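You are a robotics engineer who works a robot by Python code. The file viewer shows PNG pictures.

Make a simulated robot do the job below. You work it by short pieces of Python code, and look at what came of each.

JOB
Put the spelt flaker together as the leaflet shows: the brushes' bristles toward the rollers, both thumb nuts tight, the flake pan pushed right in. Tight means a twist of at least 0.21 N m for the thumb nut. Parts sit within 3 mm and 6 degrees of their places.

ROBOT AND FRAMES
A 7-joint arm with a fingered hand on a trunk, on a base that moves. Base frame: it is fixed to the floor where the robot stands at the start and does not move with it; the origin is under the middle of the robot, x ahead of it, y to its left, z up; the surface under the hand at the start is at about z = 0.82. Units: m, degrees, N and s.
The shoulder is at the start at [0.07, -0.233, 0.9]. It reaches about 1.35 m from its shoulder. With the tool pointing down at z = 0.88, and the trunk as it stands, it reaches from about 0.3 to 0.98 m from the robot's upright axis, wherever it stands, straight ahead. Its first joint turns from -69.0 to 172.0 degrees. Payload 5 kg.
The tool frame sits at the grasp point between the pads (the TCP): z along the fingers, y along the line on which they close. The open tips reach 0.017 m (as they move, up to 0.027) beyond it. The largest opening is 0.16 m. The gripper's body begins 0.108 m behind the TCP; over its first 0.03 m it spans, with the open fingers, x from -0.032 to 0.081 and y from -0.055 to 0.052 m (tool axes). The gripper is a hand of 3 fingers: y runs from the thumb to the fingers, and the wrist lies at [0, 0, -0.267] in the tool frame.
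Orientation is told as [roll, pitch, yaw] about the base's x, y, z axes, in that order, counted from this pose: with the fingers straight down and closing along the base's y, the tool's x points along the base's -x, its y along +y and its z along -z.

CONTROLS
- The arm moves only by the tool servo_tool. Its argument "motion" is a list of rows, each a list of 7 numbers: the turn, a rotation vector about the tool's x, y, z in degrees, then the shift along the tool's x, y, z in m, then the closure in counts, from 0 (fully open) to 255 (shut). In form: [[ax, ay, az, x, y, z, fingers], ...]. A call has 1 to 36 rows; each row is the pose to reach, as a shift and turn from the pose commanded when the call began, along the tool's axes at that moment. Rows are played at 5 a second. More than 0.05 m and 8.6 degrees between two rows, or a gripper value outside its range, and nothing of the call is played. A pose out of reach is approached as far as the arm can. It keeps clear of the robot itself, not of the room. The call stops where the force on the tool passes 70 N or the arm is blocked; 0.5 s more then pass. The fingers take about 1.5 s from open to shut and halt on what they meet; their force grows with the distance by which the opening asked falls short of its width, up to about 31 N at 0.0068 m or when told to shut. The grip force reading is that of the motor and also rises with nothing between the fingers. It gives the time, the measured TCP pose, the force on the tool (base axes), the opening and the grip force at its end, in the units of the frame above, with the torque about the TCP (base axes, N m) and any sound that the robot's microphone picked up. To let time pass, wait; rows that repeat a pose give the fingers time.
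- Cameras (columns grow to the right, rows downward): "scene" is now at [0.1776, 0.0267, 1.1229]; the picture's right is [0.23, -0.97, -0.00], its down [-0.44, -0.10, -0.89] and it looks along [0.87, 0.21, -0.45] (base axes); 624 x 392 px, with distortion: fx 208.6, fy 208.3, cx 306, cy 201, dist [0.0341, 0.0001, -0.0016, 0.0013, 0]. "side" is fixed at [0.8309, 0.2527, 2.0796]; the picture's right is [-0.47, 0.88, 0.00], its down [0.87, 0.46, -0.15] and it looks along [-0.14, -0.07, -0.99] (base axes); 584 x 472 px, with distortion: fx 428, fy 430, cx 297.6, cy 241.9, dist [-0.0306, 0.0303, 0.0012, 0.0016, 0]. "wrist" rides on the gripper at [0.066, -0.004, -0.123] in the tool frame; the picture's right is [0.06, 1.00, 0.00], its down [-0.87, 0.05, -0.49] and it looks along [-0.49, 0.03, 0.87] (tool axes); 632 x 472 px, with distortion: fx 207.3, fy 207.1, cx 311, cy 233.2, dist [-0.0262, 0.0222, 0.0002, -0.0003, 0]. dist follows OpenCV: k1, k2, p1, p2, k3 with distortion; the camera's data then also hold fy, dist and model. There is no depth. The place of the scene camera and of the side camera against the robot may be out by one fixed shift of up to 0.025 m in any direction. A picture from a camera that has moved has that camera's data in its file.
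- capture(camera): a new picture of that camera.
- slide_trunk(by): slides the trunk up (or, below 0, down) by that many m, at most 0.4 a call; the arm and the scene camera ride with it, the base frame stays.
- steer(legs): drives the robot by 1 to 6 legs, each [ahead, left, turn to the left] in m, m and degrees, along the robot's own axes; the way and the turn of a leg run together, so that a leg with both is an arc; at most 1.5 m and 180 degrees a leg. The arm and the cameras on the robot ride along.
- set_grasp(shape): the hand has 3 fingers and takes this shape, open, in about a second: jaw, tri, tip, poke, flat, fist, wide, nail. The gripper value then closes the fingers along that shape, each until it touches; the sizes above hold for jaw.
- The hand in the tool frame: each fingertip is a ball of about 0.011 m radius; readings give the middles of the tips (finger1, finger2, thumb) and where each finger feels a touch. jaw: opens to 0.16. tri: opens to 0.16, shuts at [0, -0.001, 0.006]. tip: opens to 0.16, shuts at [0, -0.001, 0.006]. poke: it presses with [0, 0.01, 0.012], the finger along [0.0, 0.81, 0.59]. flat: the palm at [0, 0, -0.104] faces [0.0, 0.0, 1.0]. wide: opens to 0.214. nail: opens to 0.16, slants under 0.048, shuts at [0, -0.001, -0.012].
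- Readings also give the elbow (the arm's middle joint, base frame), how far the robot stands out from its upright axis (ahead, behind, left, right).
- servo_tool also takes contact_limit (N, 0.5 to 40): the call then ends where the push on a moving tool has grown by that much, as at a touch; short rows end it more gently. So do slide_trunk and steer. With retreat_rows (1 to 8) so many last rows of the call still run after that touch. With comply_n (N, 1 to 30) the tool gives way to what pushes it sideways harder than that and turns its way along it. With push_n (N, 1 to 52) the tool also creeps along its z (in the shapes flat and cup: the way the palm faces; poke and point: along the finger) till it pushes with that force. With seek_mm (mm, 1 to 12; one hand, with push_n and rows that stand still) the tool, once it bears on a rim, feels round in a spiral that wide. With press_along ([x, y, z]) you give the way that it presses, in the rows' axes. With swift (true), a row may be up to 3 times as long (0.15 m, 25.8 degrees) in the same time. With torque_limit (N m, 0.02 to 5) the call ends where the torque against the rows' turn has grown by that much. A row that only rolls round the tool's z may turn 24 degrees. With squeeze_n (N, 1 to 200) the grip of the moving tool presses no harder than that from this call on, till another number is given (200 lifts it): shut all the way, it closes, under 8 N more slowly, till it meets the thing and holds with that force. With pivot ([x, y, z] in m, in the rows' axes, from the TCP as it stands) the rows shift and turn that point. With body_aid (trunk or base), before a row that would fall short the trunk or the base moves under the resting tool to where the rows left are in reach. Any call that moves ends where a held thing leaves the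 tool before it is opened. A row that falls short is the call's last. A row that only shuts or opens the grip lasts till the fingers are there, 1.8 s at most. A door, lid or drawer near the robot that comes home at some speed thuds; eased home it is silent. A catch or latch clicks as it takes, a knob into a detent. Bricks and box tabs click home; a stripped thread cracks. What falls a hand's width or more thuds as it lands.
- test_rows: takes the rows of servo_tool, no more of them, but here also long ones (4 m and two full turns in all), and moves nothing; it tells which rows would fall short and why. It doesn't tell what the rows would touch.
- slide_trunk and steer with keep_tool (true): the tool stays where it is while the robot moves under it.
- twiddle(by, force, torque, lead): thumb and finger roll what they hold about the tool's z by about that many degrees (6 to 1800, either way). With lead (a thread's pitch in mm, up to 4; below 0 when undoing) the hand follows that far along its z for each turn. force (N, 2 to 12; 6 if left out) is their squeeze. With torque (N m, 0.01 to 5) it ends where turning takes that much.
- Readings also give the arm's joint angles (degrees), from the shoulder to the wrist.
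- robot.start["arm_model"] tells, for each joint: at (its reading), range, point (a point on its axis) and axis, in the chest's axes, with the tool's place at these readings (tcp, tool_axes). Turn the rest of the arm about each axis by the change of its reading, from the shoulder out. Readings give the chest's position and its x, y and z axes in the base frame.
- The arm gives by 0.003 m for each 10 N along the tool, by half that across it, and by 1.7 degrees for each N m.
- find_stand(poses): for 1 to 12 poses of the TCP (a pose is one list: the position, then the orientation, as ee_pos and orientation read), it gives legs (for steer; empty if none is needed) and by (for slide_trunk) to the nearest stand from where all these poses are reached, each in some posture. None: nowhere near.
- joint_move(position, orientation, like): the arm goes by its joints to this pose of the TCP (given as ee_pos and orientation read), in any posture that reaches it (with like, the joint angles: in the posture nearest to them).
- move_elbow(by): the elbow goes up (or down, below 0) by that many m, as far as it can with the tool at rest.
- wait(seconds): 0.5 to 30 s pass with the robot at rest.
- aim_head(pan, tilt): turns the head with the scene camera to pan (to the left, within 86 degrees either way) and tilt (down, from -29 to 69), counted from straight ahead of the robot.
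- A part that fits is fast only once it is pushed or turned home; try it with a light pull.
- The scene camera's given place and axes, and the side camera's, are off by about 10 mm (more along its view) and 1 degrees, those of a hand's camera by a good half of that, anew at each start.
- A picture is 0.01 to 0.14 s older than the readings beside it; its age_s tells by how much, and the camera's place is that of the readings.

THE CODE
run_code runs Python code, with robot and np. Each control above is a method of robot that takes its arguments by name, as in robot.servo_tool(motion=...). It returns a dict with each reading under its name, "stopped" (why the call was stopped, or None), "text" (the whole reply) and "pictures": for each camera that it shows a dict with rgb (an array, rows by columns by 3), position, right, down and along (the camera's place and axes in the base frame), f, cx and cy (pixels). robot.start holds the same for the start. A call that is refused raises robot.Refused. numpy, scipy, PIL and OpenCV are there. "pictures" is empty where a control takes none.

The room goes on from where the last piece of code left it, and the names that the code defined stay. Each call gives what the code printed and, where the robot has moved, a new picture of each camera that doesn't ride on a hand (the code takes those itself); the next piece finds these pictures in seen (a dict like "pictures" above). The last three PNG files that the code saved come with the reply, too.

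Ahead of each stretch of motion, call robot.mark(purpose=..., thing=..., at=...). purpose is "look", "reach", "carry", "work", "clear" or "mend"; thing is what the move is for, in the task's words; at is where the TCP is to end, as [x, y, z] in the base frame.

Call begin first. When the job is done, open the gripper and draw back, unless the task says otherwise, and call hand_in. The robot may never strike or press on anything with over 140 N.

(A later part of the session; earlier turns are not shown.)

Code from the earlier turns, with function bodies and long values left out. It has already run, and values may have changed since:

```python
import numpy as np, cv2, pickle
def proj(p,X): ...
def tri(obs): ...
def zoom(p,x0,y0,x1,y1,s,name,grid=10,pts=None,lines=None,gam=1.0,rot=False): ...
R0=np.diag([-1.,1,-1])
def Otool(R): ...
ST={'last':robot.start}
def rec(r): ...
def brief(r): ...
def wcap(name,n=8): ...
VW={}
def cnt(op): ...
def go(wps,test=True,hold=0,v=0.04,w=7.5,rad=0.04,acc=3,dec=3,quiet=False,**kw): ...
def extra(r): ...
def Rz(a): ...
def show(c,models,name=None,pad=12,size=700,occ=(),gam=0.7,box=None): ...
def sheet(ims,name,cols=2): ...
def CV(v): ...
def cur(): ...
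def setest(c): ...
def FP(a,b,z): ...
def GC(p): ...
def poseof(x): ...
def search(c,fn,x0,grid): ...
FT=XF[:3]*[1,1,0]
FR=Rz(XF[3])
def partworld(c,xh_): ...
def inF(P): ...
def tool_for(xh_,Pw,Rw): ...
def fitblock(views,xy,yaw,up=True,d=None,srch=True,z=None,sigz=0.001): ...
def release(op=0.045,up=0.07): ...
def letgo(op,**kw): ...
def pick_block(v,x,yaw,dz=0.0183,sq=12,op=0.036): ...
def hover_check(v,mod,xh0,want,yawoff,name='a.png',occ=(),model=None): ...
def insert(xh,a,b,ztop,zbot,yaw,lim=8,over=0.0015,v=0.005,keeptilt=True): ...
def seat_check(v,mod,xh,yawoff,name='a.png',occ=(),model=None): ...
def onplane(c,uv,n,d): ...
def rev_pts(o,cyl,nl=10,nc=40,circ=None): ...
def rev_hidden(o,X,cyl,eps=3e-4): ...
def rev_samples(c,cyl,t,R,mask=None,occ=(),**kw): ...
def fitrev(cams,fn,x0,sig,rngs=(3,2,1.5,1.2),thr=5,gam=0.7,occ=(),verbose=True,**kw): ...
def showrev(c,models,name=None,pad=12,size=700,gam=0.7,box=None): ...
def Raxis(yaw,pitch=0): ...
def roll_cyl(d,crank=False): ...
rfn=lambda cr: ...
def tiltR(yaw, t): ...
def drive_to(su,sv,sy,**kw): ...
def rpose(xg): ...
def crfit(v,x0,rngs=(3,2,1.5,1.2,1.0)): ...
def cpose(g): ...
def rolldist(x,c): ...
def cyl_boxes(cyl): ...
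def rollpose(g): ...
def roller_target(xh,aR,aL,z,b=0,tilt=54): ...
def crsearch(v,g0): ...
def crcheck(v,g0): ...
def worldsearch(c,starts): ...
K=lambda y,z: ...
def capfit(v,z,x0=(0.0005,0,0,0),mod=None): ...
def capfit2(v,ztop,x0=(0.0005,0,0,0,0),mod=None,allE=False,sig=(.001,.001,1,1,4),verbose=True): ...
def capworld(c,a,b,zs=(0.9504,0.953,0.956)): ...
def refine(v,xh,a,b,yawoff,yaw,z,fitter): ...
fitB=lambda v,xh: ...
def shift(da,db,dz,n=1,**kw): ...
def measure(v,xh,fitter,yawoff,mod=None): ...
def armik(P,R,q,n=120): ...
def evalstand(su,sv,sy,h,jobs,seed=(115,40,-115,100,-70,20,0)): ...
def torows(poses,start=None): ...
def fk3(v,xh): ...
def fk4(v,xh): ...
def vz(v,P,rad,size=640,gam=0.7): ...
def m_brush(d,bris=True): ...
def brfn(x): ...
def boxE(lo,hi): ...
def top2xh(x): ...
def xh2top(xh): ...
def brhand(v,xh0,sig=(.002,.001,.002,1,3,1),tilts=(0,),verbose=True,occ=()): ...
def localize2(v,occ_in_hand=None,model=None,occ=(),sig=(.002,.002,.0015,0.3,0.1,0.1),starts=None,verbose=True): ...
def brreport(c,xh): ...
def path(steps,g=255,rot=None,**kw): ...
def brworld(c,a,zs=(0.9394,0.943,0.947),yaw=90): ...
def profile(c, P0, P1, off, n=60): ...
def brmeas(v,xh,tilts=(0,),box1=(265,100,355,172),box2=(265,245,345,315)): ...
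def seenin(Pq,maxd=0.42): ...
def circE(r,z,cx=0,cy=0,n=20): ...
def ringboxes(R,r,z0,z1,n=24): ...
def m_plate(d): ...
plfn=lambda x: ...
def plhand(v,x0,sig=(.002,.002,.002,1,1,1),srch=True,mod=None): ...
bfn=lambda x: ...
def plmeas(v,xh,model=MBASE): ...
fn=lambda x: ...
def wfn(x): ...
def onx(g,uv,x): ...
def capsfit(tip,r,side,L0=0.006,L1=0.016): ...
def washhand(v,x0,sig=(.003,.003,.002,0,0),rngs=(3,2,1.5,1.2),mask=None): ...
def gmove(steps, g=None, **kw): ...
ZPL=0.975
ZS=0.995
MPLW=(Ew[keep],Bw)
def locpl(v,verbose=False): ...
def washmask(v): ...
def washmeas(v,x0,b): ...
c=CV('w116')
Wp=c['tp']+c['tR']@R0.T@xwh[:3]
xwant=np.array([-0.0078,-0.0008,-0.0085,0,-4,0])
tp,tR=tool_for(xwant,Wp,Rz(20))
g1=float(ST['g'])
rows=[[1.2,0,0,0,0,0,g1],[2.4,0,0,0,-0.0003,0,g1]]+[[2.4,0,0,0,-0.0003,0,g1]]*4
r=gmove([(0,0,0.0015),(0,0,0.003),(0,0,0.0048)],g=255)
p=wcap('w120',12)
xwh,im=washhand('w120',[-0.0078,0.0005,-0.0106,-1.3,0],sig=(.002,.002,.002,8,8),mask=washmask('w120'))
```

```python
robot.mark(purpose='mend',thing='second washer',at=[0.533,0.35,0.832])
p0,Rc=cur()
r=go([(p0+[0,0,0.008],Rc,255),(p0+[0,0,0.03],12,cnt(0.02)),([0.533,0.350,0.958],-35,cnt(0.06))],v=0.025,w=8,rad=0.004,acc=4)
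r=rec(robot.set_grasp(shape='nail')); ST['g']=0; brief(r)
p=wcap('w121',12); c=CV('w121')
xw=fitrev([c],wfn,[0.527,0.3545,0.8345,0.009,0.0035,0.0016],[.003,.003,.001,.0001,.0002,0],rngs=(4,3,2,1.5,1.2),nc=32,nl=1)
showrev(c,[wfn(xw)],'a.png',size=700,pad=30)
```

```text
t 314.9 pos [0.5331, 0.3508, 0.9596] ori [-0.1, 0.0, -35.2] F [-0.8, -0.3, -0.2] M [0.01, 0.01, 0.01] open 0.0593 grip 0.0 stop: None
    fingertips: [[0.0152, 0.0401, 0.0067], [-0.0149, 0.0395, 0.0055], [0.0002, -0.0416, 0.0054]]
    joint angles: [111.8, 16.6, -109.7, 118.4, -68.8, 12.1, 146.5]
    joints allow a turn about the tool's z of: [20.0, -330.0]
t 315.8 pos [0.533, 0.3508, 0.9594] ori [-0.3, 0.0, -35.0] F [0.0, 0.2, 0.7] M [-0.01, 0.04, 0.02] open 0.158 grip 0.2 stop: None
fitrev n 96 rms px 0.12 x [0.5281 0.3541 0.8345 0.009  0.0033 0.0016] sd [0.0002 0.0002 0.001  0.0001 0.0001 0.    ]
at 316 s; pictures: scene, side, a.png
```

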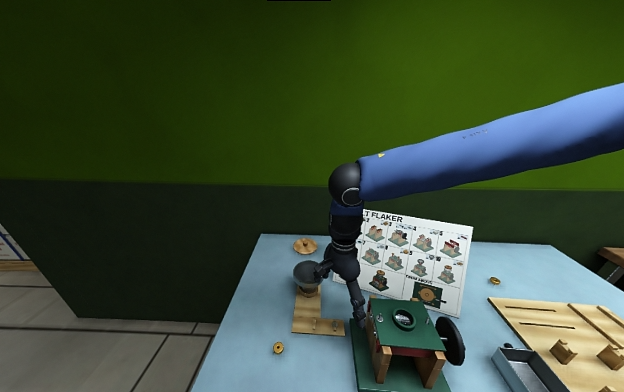

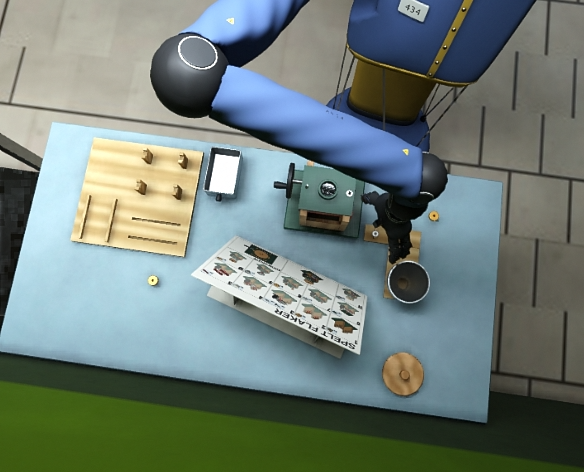

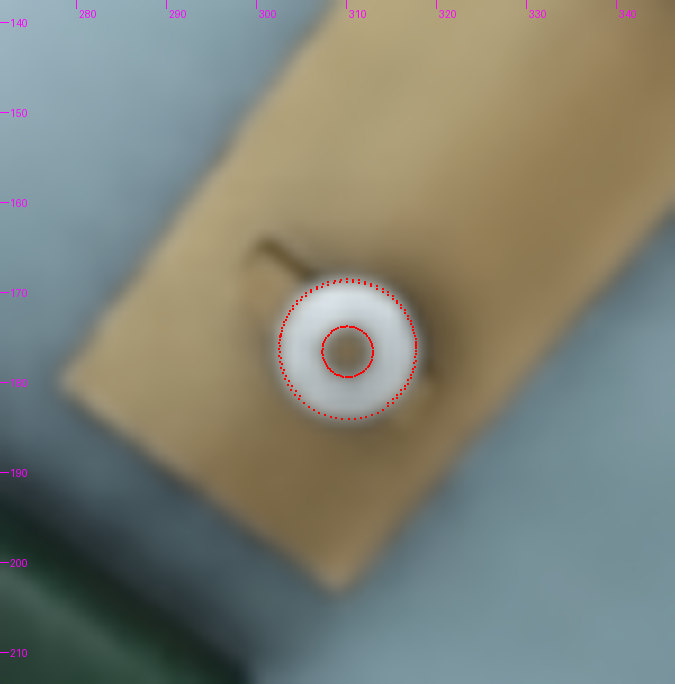

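```python
setest(c)
xwant=np.array([-0.0078,-0.0006,0.0046,0,0,0])
tp,tR=tool_for(xwant,xw[:3],Rz(-35)); print(tp)
r=go([([tp[0],tp[1],0.935],-35,cnt(0.022)),(tp+[0,0,0.018],-35,cnt(0.022))],v=0.025,acc=2,dec=4,rad=0.005)
p=wcap('w122',12); c=CV('w122')
xwh,im=washhand('w122',np.r_[(c['tR']@R0.T).T@(xw[:3]-c['tp']),0,0],sig=(.003,.003,.0015,0,0),rngs=(4,3,2,1.5,1.2),mask=washmask('w122')); im.save('a.png')
print(c['tp']+c['tR']@R0.T@xwh[:3])
print('two views',tri([(CV('w121'),proj(CV('w121'),xw[:3])[0]),(c,proj(GC(p),xwh[:3])[0]),(CV('w116'),proj(GC(VW['w116']),[0.0003,0.0032,-0.0219])[0])]))
zoom(p,160,130,470,330,4,'b.png',grid=20,gam=0.6)
```

```text
[0.5348 0.3501 0.8299]
t 318.5 pos [0.5324, 0.3504, 0.846] ori [-0.3, 0.1, -35.0] F [-0.8, 0.3, -0.3] M [0.02, 0.0, 0.01] open 0.0252 grip 2.1 stop: None
    fingertips: [[0.0152, 0.022, -0.0121], [-0.0148, 0.0219, -0.0115], [-0.0002, -0.026, -0.0134]]
    joint angles: [103.6, 14.8, -115.0, 116.1, -65.4, 2.7, 145.0]
    joints allow a turn about the tool's z of: [30.0, -320.0]
fitrev n 85 rms px 0.29 x [-0.0054  0.     -0.0126  0.      0.    ] sd [0.0004 0.0001 0.0008 0.     0.    ]
[0.5281 0.3537 0.8337]
two views (array([0.5276, 0.3543, 0.8355]), [array([-0.1, -0.2]), array([0.3, 0.1]), array([-0.2,  0.1])])
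b.png origin 160 130 scale 4 (u=x0+X/s-.5)
at 319 s; pictures: scene, side, a.png, b.png
```

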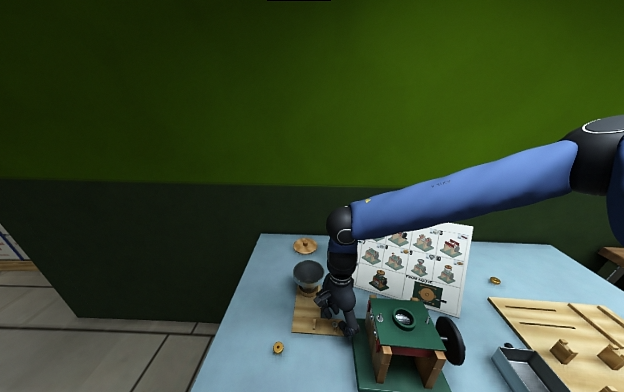

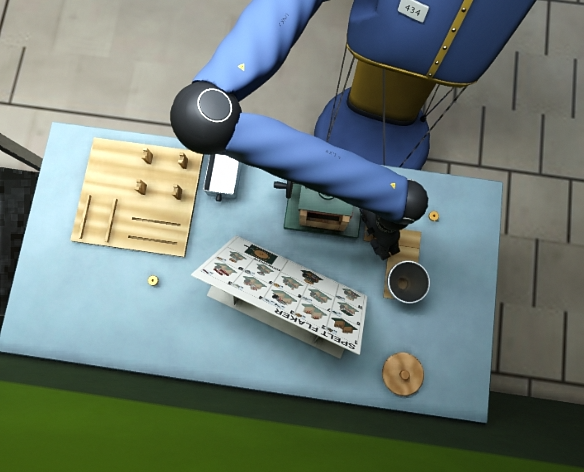

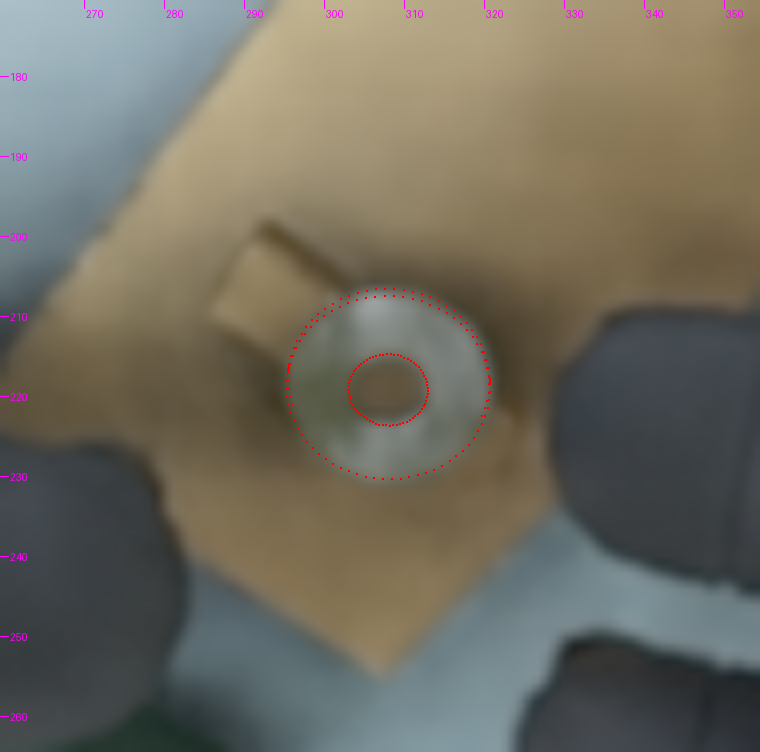

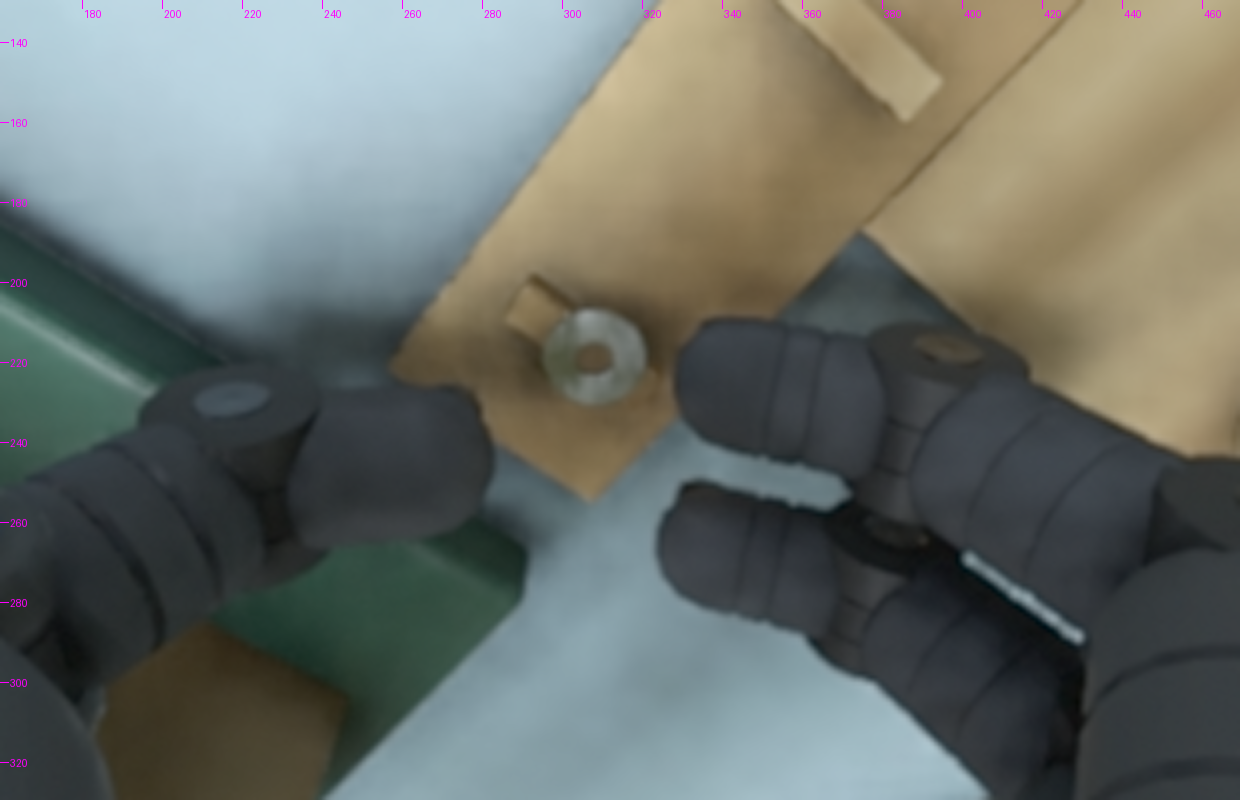

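```python
r=gmove([(0.0008,0.0004,-0.003),(0.0017,0.0009,-0.008),(0.002,0.001,-0.0125),(0.002,0.001,-0.015),(0.002,0.001,-0.0162)],contact_limit=2)
p=wcap('w123',16)
xwh,im=washhand('w123',[-0.0078,-0.001,0.004,0,0],sig=(.002,.002,.002,0,0),mask=washmask('w123')); im.save('a.png')
c=CV('w123'); print(c['tp']+c['tR']@R0.T@xwh[:3])
```

```text
t 320.0 pos [0.5361, 0.3497, 0.8305] ori [-0.3, 0.0, -35.0] F [-0.2, -0.7, 0.4] M [0.01, 0.01, 0.01] open 0.0234 grip 0.0 stop: None
    fingertips: [[0.0152, 0.022, -0.0121], [-0.0148, 0.0219, -0.0115], [0.0006, -0.0233, -0.0142]]
    joint angles: [102.3, 14.7, -115.6, 115.2, -65.0, 1.5, 144.1]
    joints allow a turn about the tool's z of: [30.0, -320.0]
fitrev n 88 rms px 0.38 x [-0.0095 -0.0016  0.0037  0.      0.    ] sd [0.0004 0.0001 0.0007 0.     0.    ]
[0.5277 0.3541 0.8342]
at 320 s; pictures: scene, side, a.png
```

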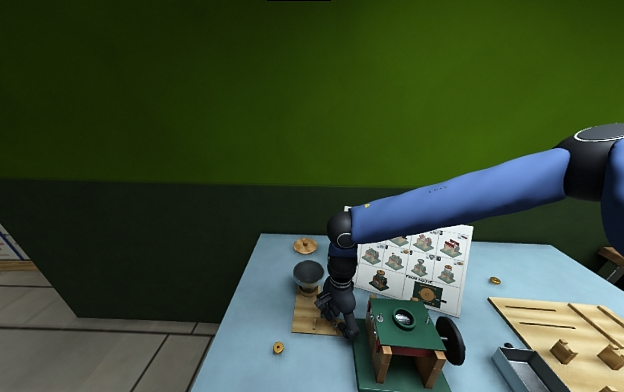

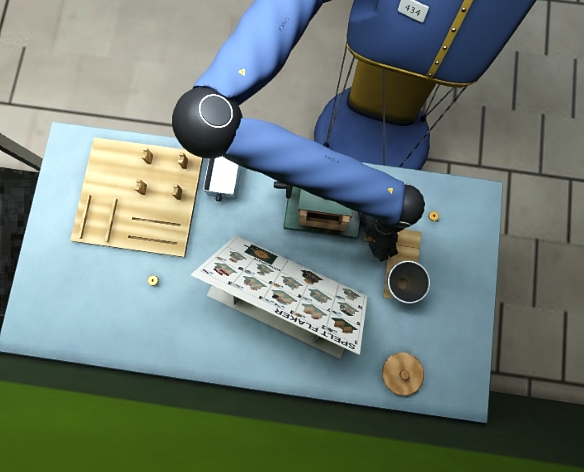

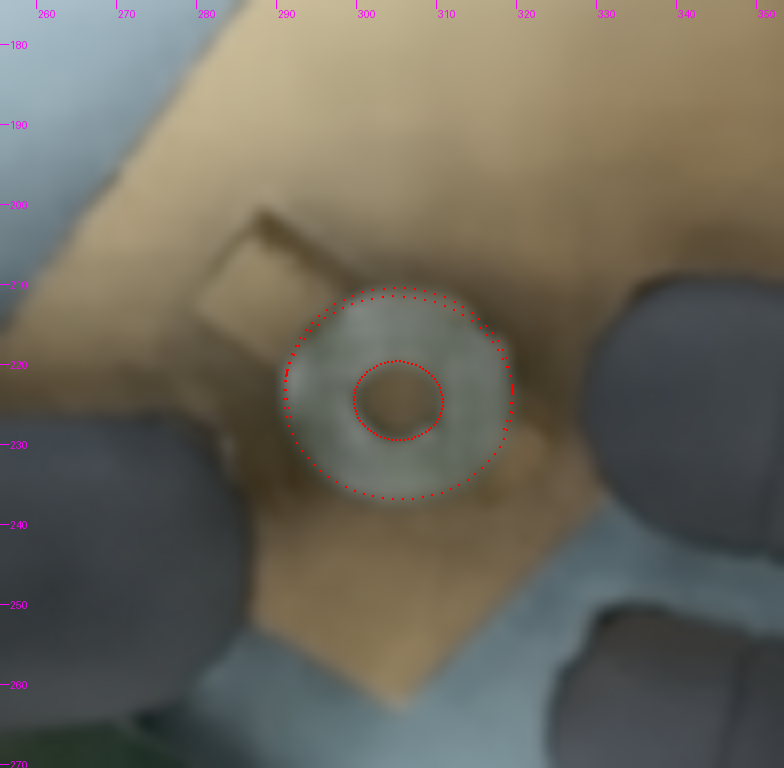

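```python
r=gmove([(-0.0007,-0.0002,-0.0006),(-0.0014,-0.0003,-0.0012)],contact_limit=2)
p=wcap('w124',16)
xwh,im=washhand('w124',[-0.008,-0.001,0.005,0,0],sig=(.002,.002,.0015,0,0),mask=washmask('w124')); im.save('a.png')
c=CV('w124'); print(c['tp']+c['tR']@R0.T@xwh[:3])
```

```text
t 320.8 pos [0.534, 0.3497, 0.8288] ori [-0.3, 0.0, -35.0] F [-0.7, 0.6, 0.2] M [0.01, -0.02, -0.01] open 0.0234 grip 0.0 stop: None
    fingertips: [[0.0152, 0.022, -0.0121], [-0.0148, 0.0219, -0.0115], [0.0006, -0.0233, -0.0142]]
    joint angles: [102.2, 14.6, -115.6, 115.3, -65.0, 1.3, 144.3]
    joints allow a turn about the tool's z of: [30.0, -320.0]
fitrev n 87 rms px 0.35 x [-0.0073 -0.0008  0.0051  0.      0.    ] sd [0.0004 0.0001 0.0007 0.     0.    ]
[0.5283 0.3535 0.8341]
at 321 s; pictures: scene, side, a.png
```

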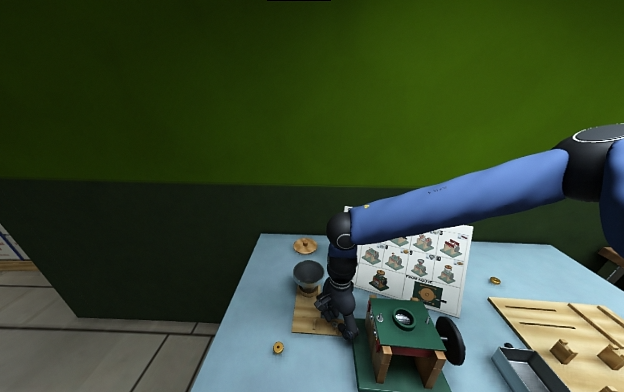

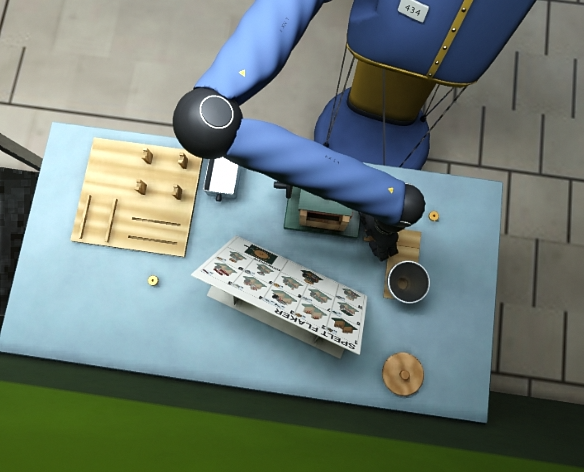

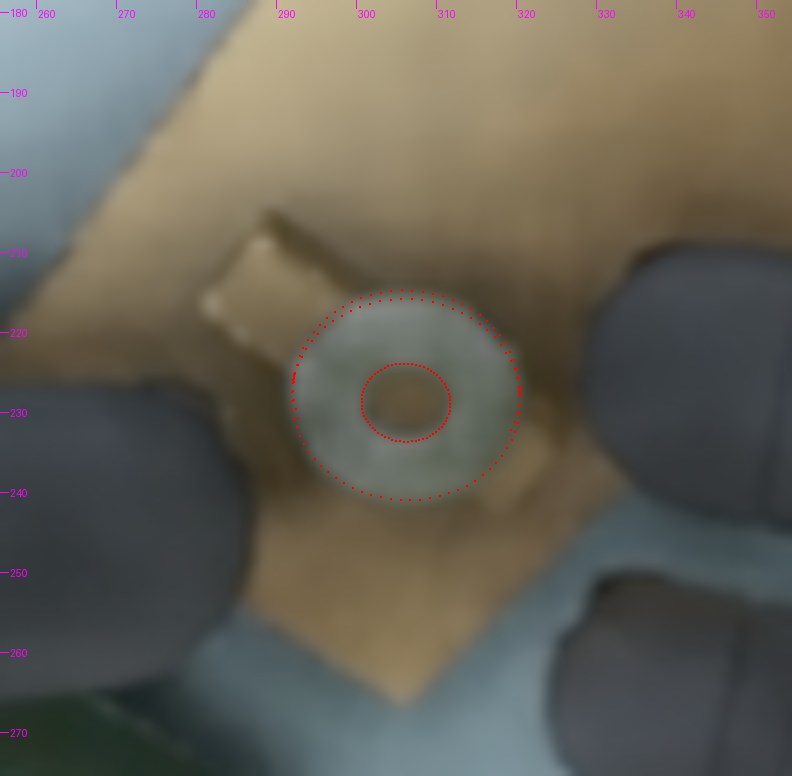

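```python
r=gmove([(0,0,0)]*4,g=255,squeeze_n=5)
p=wcap('w125',12); zoom(p,270,195,345,265,11,'a.png',gam=0.5,grid=5)
```

```text
t 322.6 pos [0.5344, 0.3511, 0.8306] ori [-0.2, 0.1, -35.0] F [-0.5, 0.7, 2.8] M [0.01, 0.03, -0.02] open 0.0044 grip 5.0 stop: None
    mean force: [0.01, 0.08, 1.06]
    fingertips: [[0.0146, 0.0114, -0.0121], [-0.0154, 0.0084, -0.0126], [-0.0003, -0.0151, -0.0135]]
    touch: [[0.011, 0.006, -0.0053], -, [0.0044, -0.0082, -0.0051]]
    joint angles: [102.2, 14.7, -115.5, 115.3, -65.0, 1.4, 144.3]
    joints allow a turn about the tool's z of: [30.0, -320.0]
a.png origin 270 195 scale 11 (u=x0+X/s-.5)
at 323 s; pictures: scene, side, a.png
```

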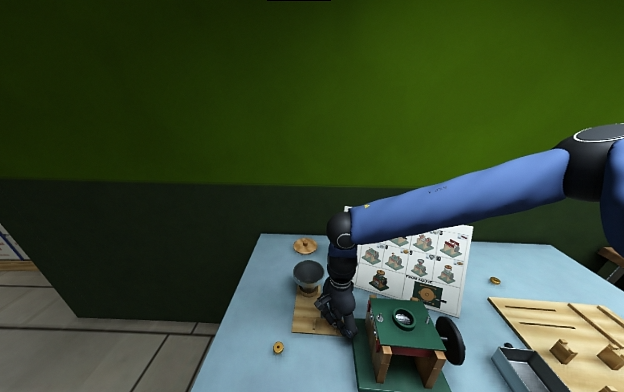

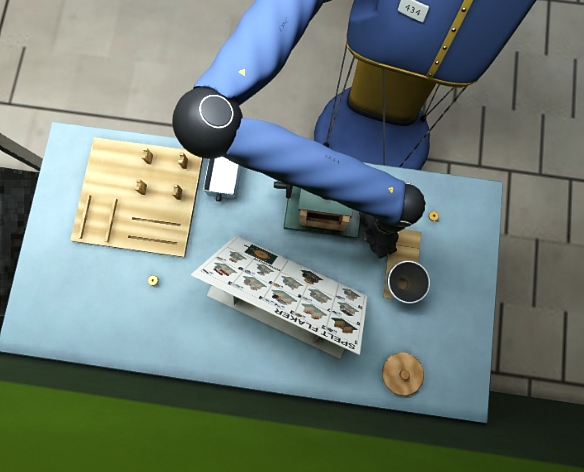

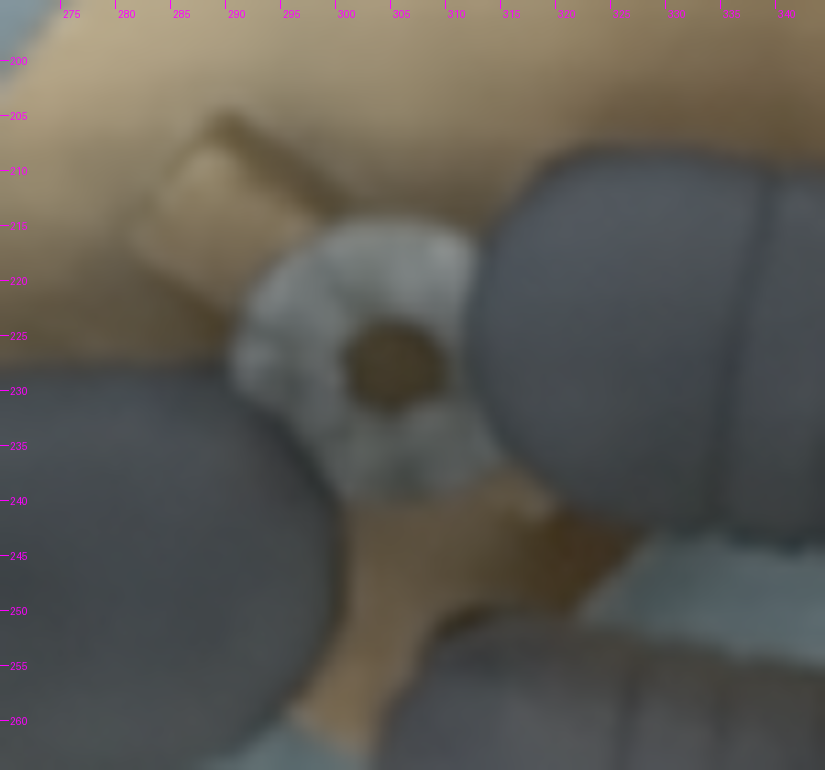

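```python
r=gmove([(0,0,0.002),(0,0,0.005),(0,0,0.009)],g=255)
p=wcap('w126',12)
xwh,im=washhand('w126',[-0.0075,-0.0015,0.0035,0,0],sig=(.002,.002,.001,8,8),mask=washmask('w126'))
sheet([zoom(p,270,195,345,265,11,None,gam=0.5,grid=5),im],'a.png',2)
```

```text
t 323.7 pos [0.5329, 0.3515, 0.8366] ori [-0.2, 0.0, -35.0] F [0.3, 0.4, 0.2] M [0.0, 0.01, -0.03] open 0.0014 grip 4.9 stop: None
    fingertips: [[0.0153, 0.0113, -0.0118], [-0.0155, 0.0073, -0.0127], [-0.0006, -0.0139, -0.0147]]
    touch: [[0.0124, 0.0066, -0.0026], -, [0.0048, -0.0079, -0.0044]]
    joint angles: [103.0, 14.5, -115.5, 115.6, -64.9, 2.0, 144.7]
    joints allow a turn about the tool's z of: [30.0, -320.0]
fitrev n 56 rms px 0.62 x [-0.0084 -0.0007  0.0037 -4.8238  0.2532] sd [0.0005 0.0001 0.001  3.9434 2.4084]
None origin 270 195 scale 11 (u=x0+X/s-.5)
at 324 s; pictures: scene, side, a.png
```

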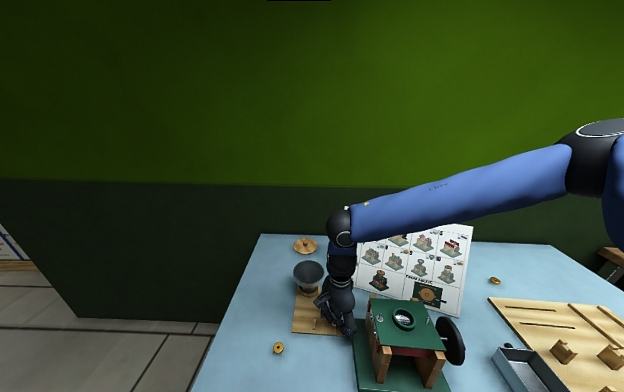

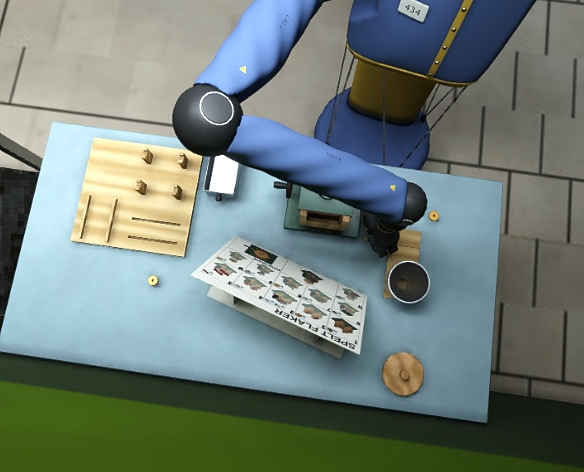

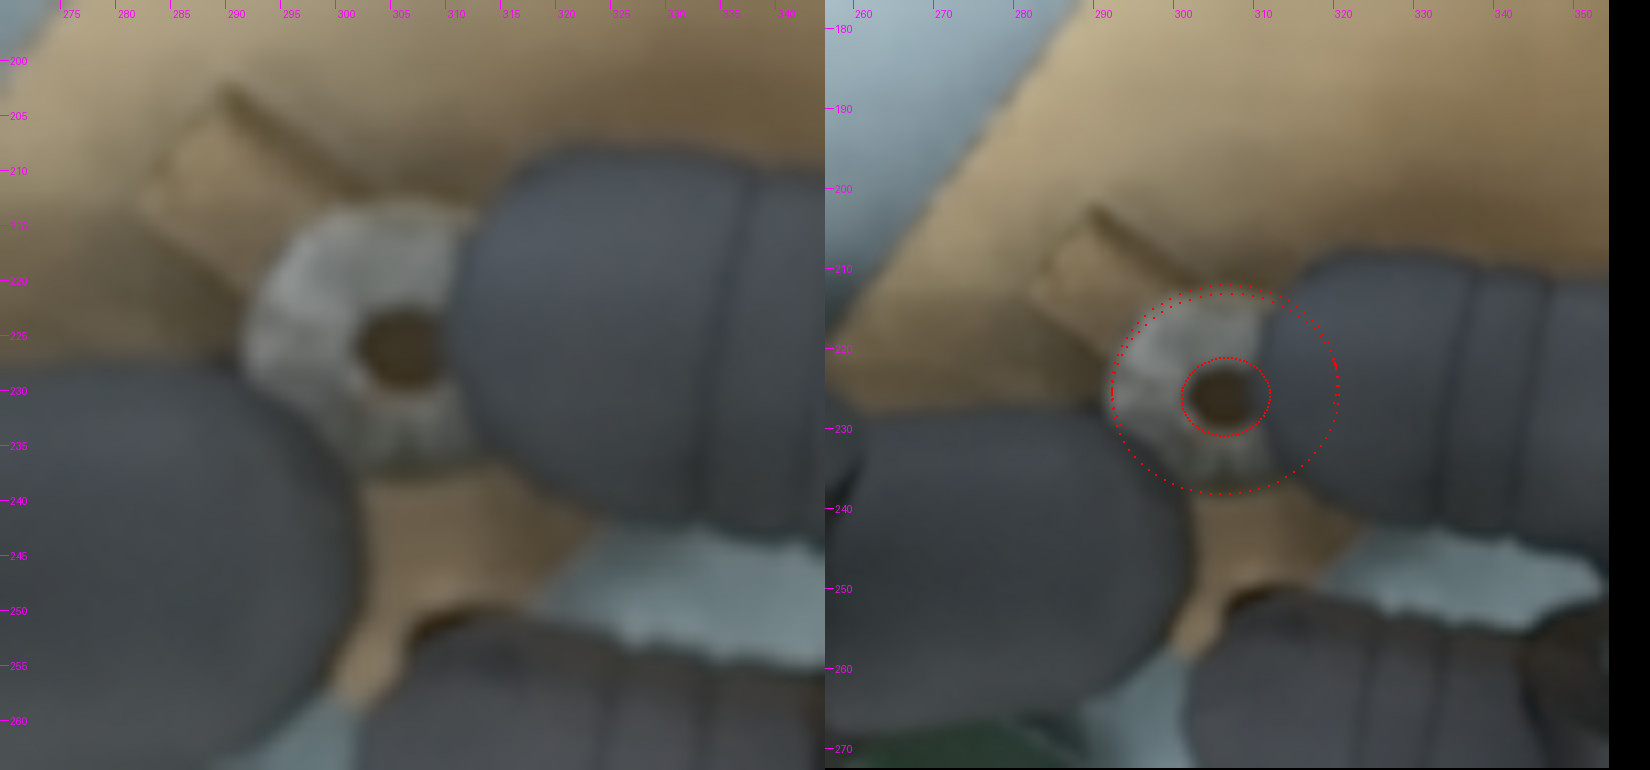

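```python
xw_h=np.array([-0.0084,-0.0007,0.0040,0,0,0])
tp,tR=tool_for(xw_h,FP(0,-0.0563,ZS+0.0016+0.0075),Rz(-50)); print(tp)
robot.mark(purpose='carry',thing='second washer',at=[float(tp[0]),float(tp[1]),0.985])
p0,Rc=cur()
wps=[(p0+[0,0,0.12],-35),(p0+[0,-0.025,0.205],-38),(tp+[0,0.03,0.04],-49),(tp+[0,0,0.022],-50),(tp,tR)]
r=go(wps,v=0.026,w=6,rad=0.03,acc=4,dec=6)
def washmeas(v,x0,b,box=(280,195,335,250)):
    xwh,im=washhand(v,x0,sig=(.001,.001,.0003,3,3),rngs=(1.5,1.2,1.0),mask=washmask(v)); c=locpl(v)
    Wp=c['tp']+c['tR']@R0.T@xwh[:3]; print('washer top in frame',inF(Wp))
    im2=showrev(c,[([[ZS-0.001,ZS,0.0021]],FP(0,b,0),FR),([[ZPL,ZS-0.001,0.003]],FP(0,b,0),FR)],size=660,box=box,gam=0.6)
    sheet([im,im2,zoom(VW[v],*box,12,None,gam=0.6,grid=5),show(c,[(*MPLW,FT,FR)],size=700)],'a.png',2); return xwh,c,inF(Wp)
if r:
    p=wcap('w127',16); xwh,c,pos=washmeas('w127',[-0.0084,-0.0007,0.004,-5,0],-0.0563)
```

```text
[0.5426 0.1241 1.0001]
t 328.3 pos [0.5411, 0.1237, 1.0009] ori [0.0, -0.1, -49.9] F [0.1, -1.0, 0.7] M [0.01, -0.01, 0.04] open 0.001 grip 5.6 stop: None
    fingertips: [[0.015, 0.0115, -0.0106], [-0.0155, 0.0073, -0.0127], [-0.0006, -0.0139, -0.0147]]
    touch: [[0.0113, 0.0068, -0.0032], -, [0.0034, -0.0075, -0.0039]]
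    joint angles: [121.1, 41.0, -116.3, 132.4, -71.0, 13.4, 149.2]
    joints allow a turn about the tool's z of: [20.0, -320.0]
fitrev n 49 rms px 0.40 x [-0.0081 -0.001   0.004  -4.9997 -1.5554] sd [0.0002 0.0001 0.0003 2.311  1.7562]
D [-0.0009  0.001  -0.0013  0.0052 -0.0075  0.003 ]
washer top in frame [-0.0012 -0.0559  1.0035]
None origin 280 195 scale 12 (u=x0+X/s-.5)
at 328 s; pictures: scene, side, a.png
```

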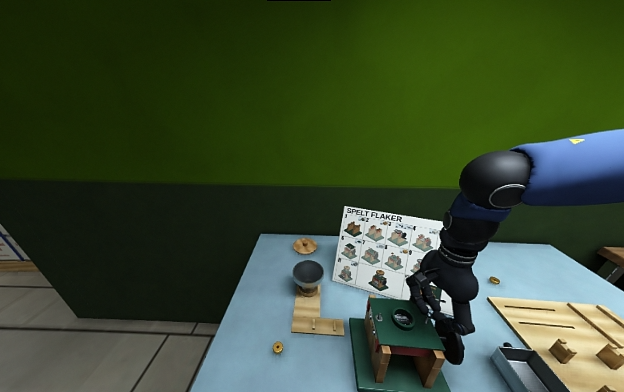

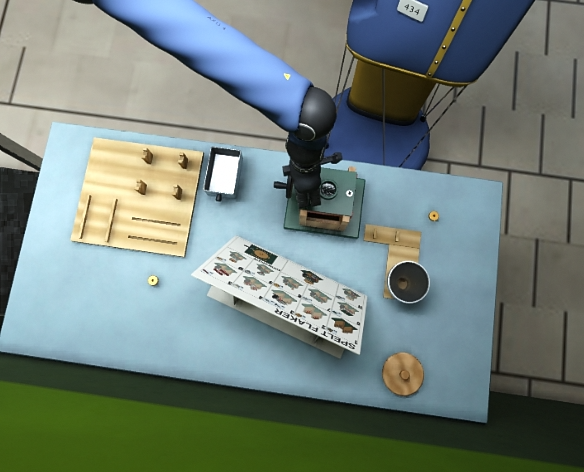

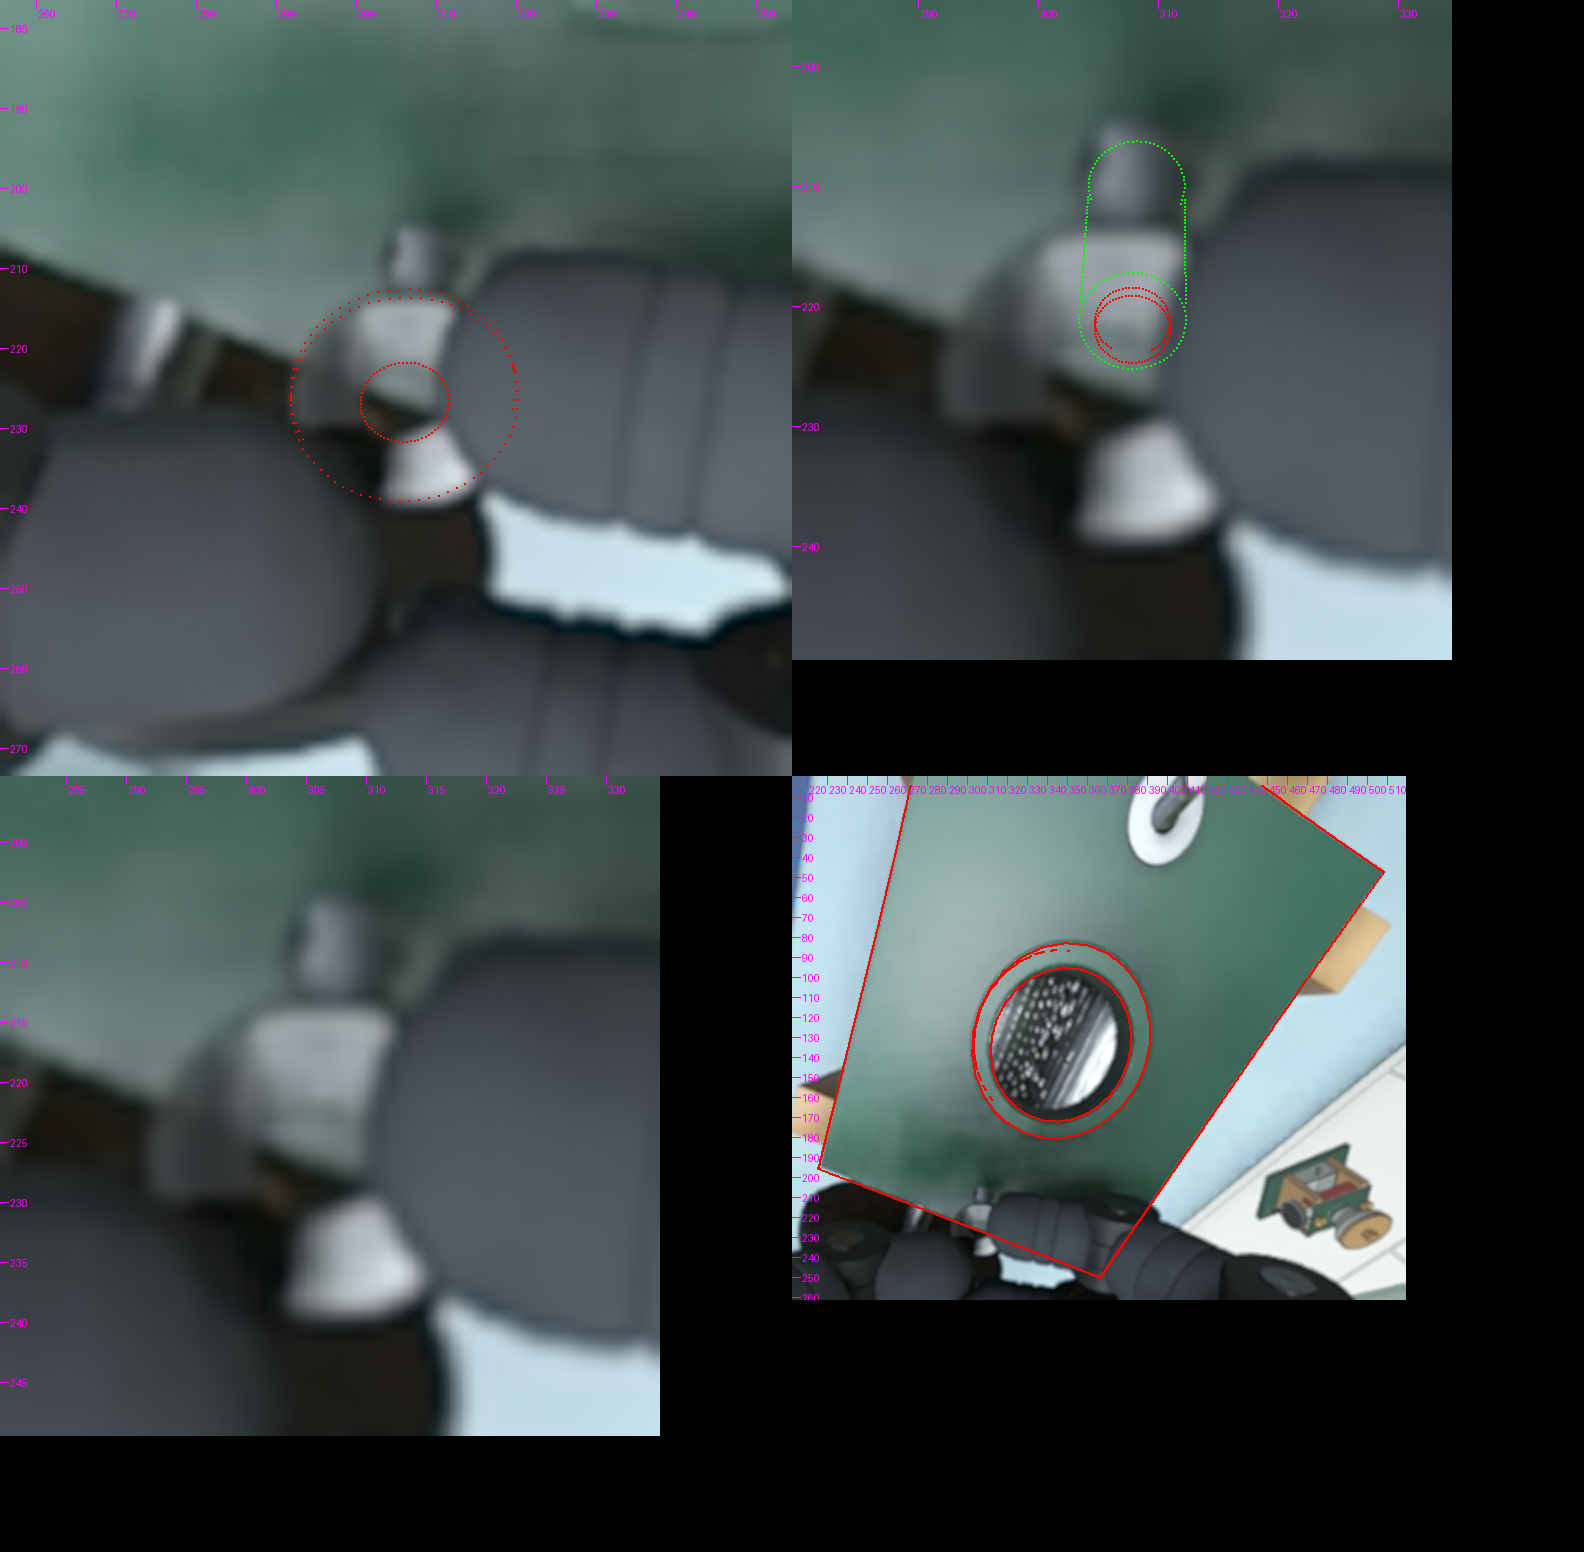

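```python
r=path([(0.0005,-0.0001,-0.001),(0.0009,-0.0003,-0.0022),(0.001,-0.0003,-0.003)])
p=wcap('w128',16); xwh,c,pos=washmeas('w128',xwh,-0.0563)
```

```text
t 329.1 pos [0.5427, 0.1232, 0.9974] ori [0.0, -0.1, -49.9] F [0.4, 1.1, 0.8] M [0.0, -0.01, 0.0] open 0.001 grip 4.7 stop: None
   F in frame [0.752  0.8969 0.8   ] M [-0.0034 -0.0094  0.    ]
fitrev n 49 rms px 0.38 x [-0.008  -0.001   0.004  -5.5845 -2.1135] sd [0.0002 0.0001 0.0003 2.3198 1.6537]
D [ 0.0003  0.0016 -0.0009  0.005  -0.0078  0.0018]
washer top in frame [ 0.0008 -0.0568  1.0011]
None origin 280 195 scale 12 (u=x0+X/s-.5)
at 329 s; pictures: scene, side, a.png
```

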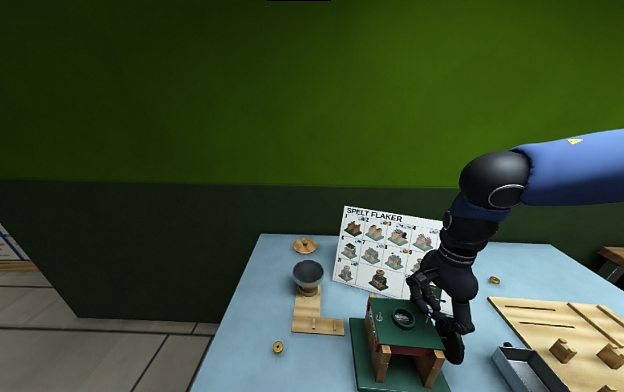

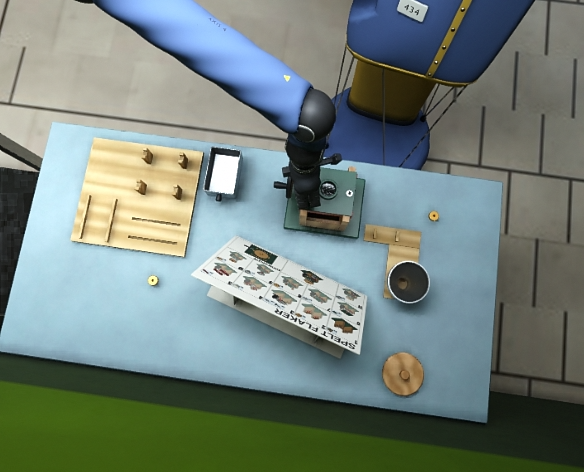

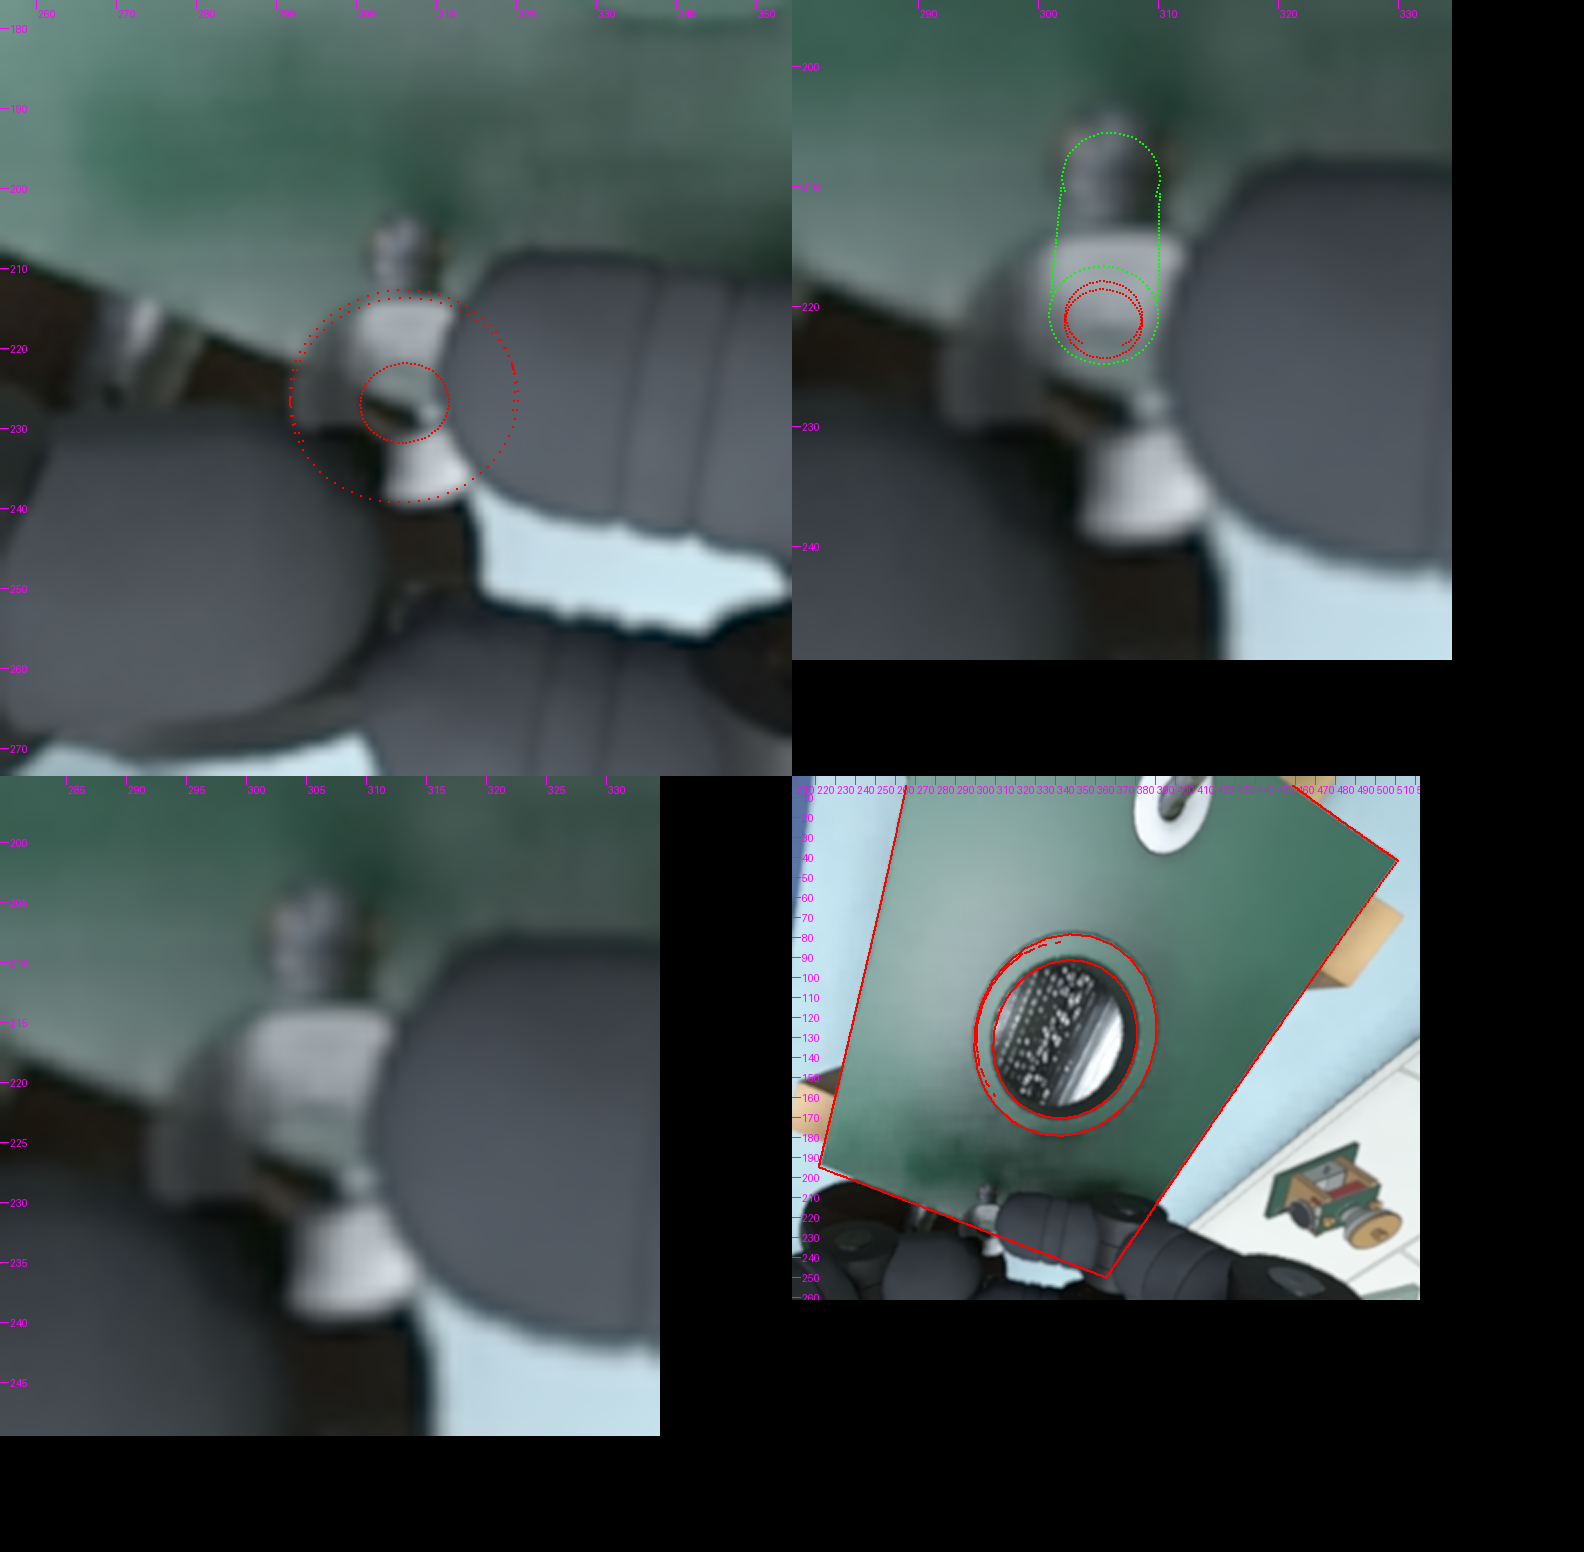

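```python
st=[(-0.0004,0.0003,-0.0008),(-0.0006,0.0005,-0.0018),(-0.0006,0.0005,-0.003),(-0.0006,0.0005,-0.004),(-0.0006,0.0005,-0.005),(-0.0006,0.0005,-0.0065),(-0.0006,0.0005,-0.0085),(-0.0006,0.0005,-0.011)]
r=path(st,contact_limit=2); extra(r)
p=wcap('w129',16); xwh,c,pos=washmeas('w129',xwh,-0.0563)
```

```text
t 330.9 pos [0.5452, 0.1237, 0.9941] ori [0.0, 0.0, -49.9] F [0.4, 0.4, 1.0] M [0.0, -0.02, -0.05] open 0.0011 grip 5.1 stop: stopped in row 6: the force on the tool changed by as much as was asked; the commanded pose now lies on the row's line, as far along as the tool got
   F in frame [0.5127 0.2391 1.    ] M [-0.0068 -0.0188 -0.05  ]
    fingertips: [[0.015, 0.0113, -0.0122], [-0.0155, 0.0073, -0.0127], [-0.0006, -0.0139, -0.0147]]
    touch: [[0.0125, 0.0073, -0.003], -, [0.0035, -0.008, -0.0049]]
    joint angles: [121.0, 40.9, -117.2, 132.0, -70.3, 12.8, 148.7]
    joints allow a turn about the tool's z of: [20.0, -320.0]
    stopped in row 6: the force on the tool changed by as much as was asked; the commanded pose now lies on the row's line, as far along as the tool got
fitrev n 53 rms px 0.49 x [-0.0078 -0.0009  0.0039 -8.379  -0.1508] sd [0.0002 0.0001 0.0003 2.8354 1.6105]
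D [-0.0004  0.001  -0.0016  0.0044 -0.0104  0.0022]
washer top in frame [ 0.0019 -0.0579  0.9964]
None origin 280 195 scale 12 (u=x0+X/s-.5)
at 331 s; pictures: scene, side, a.png
```

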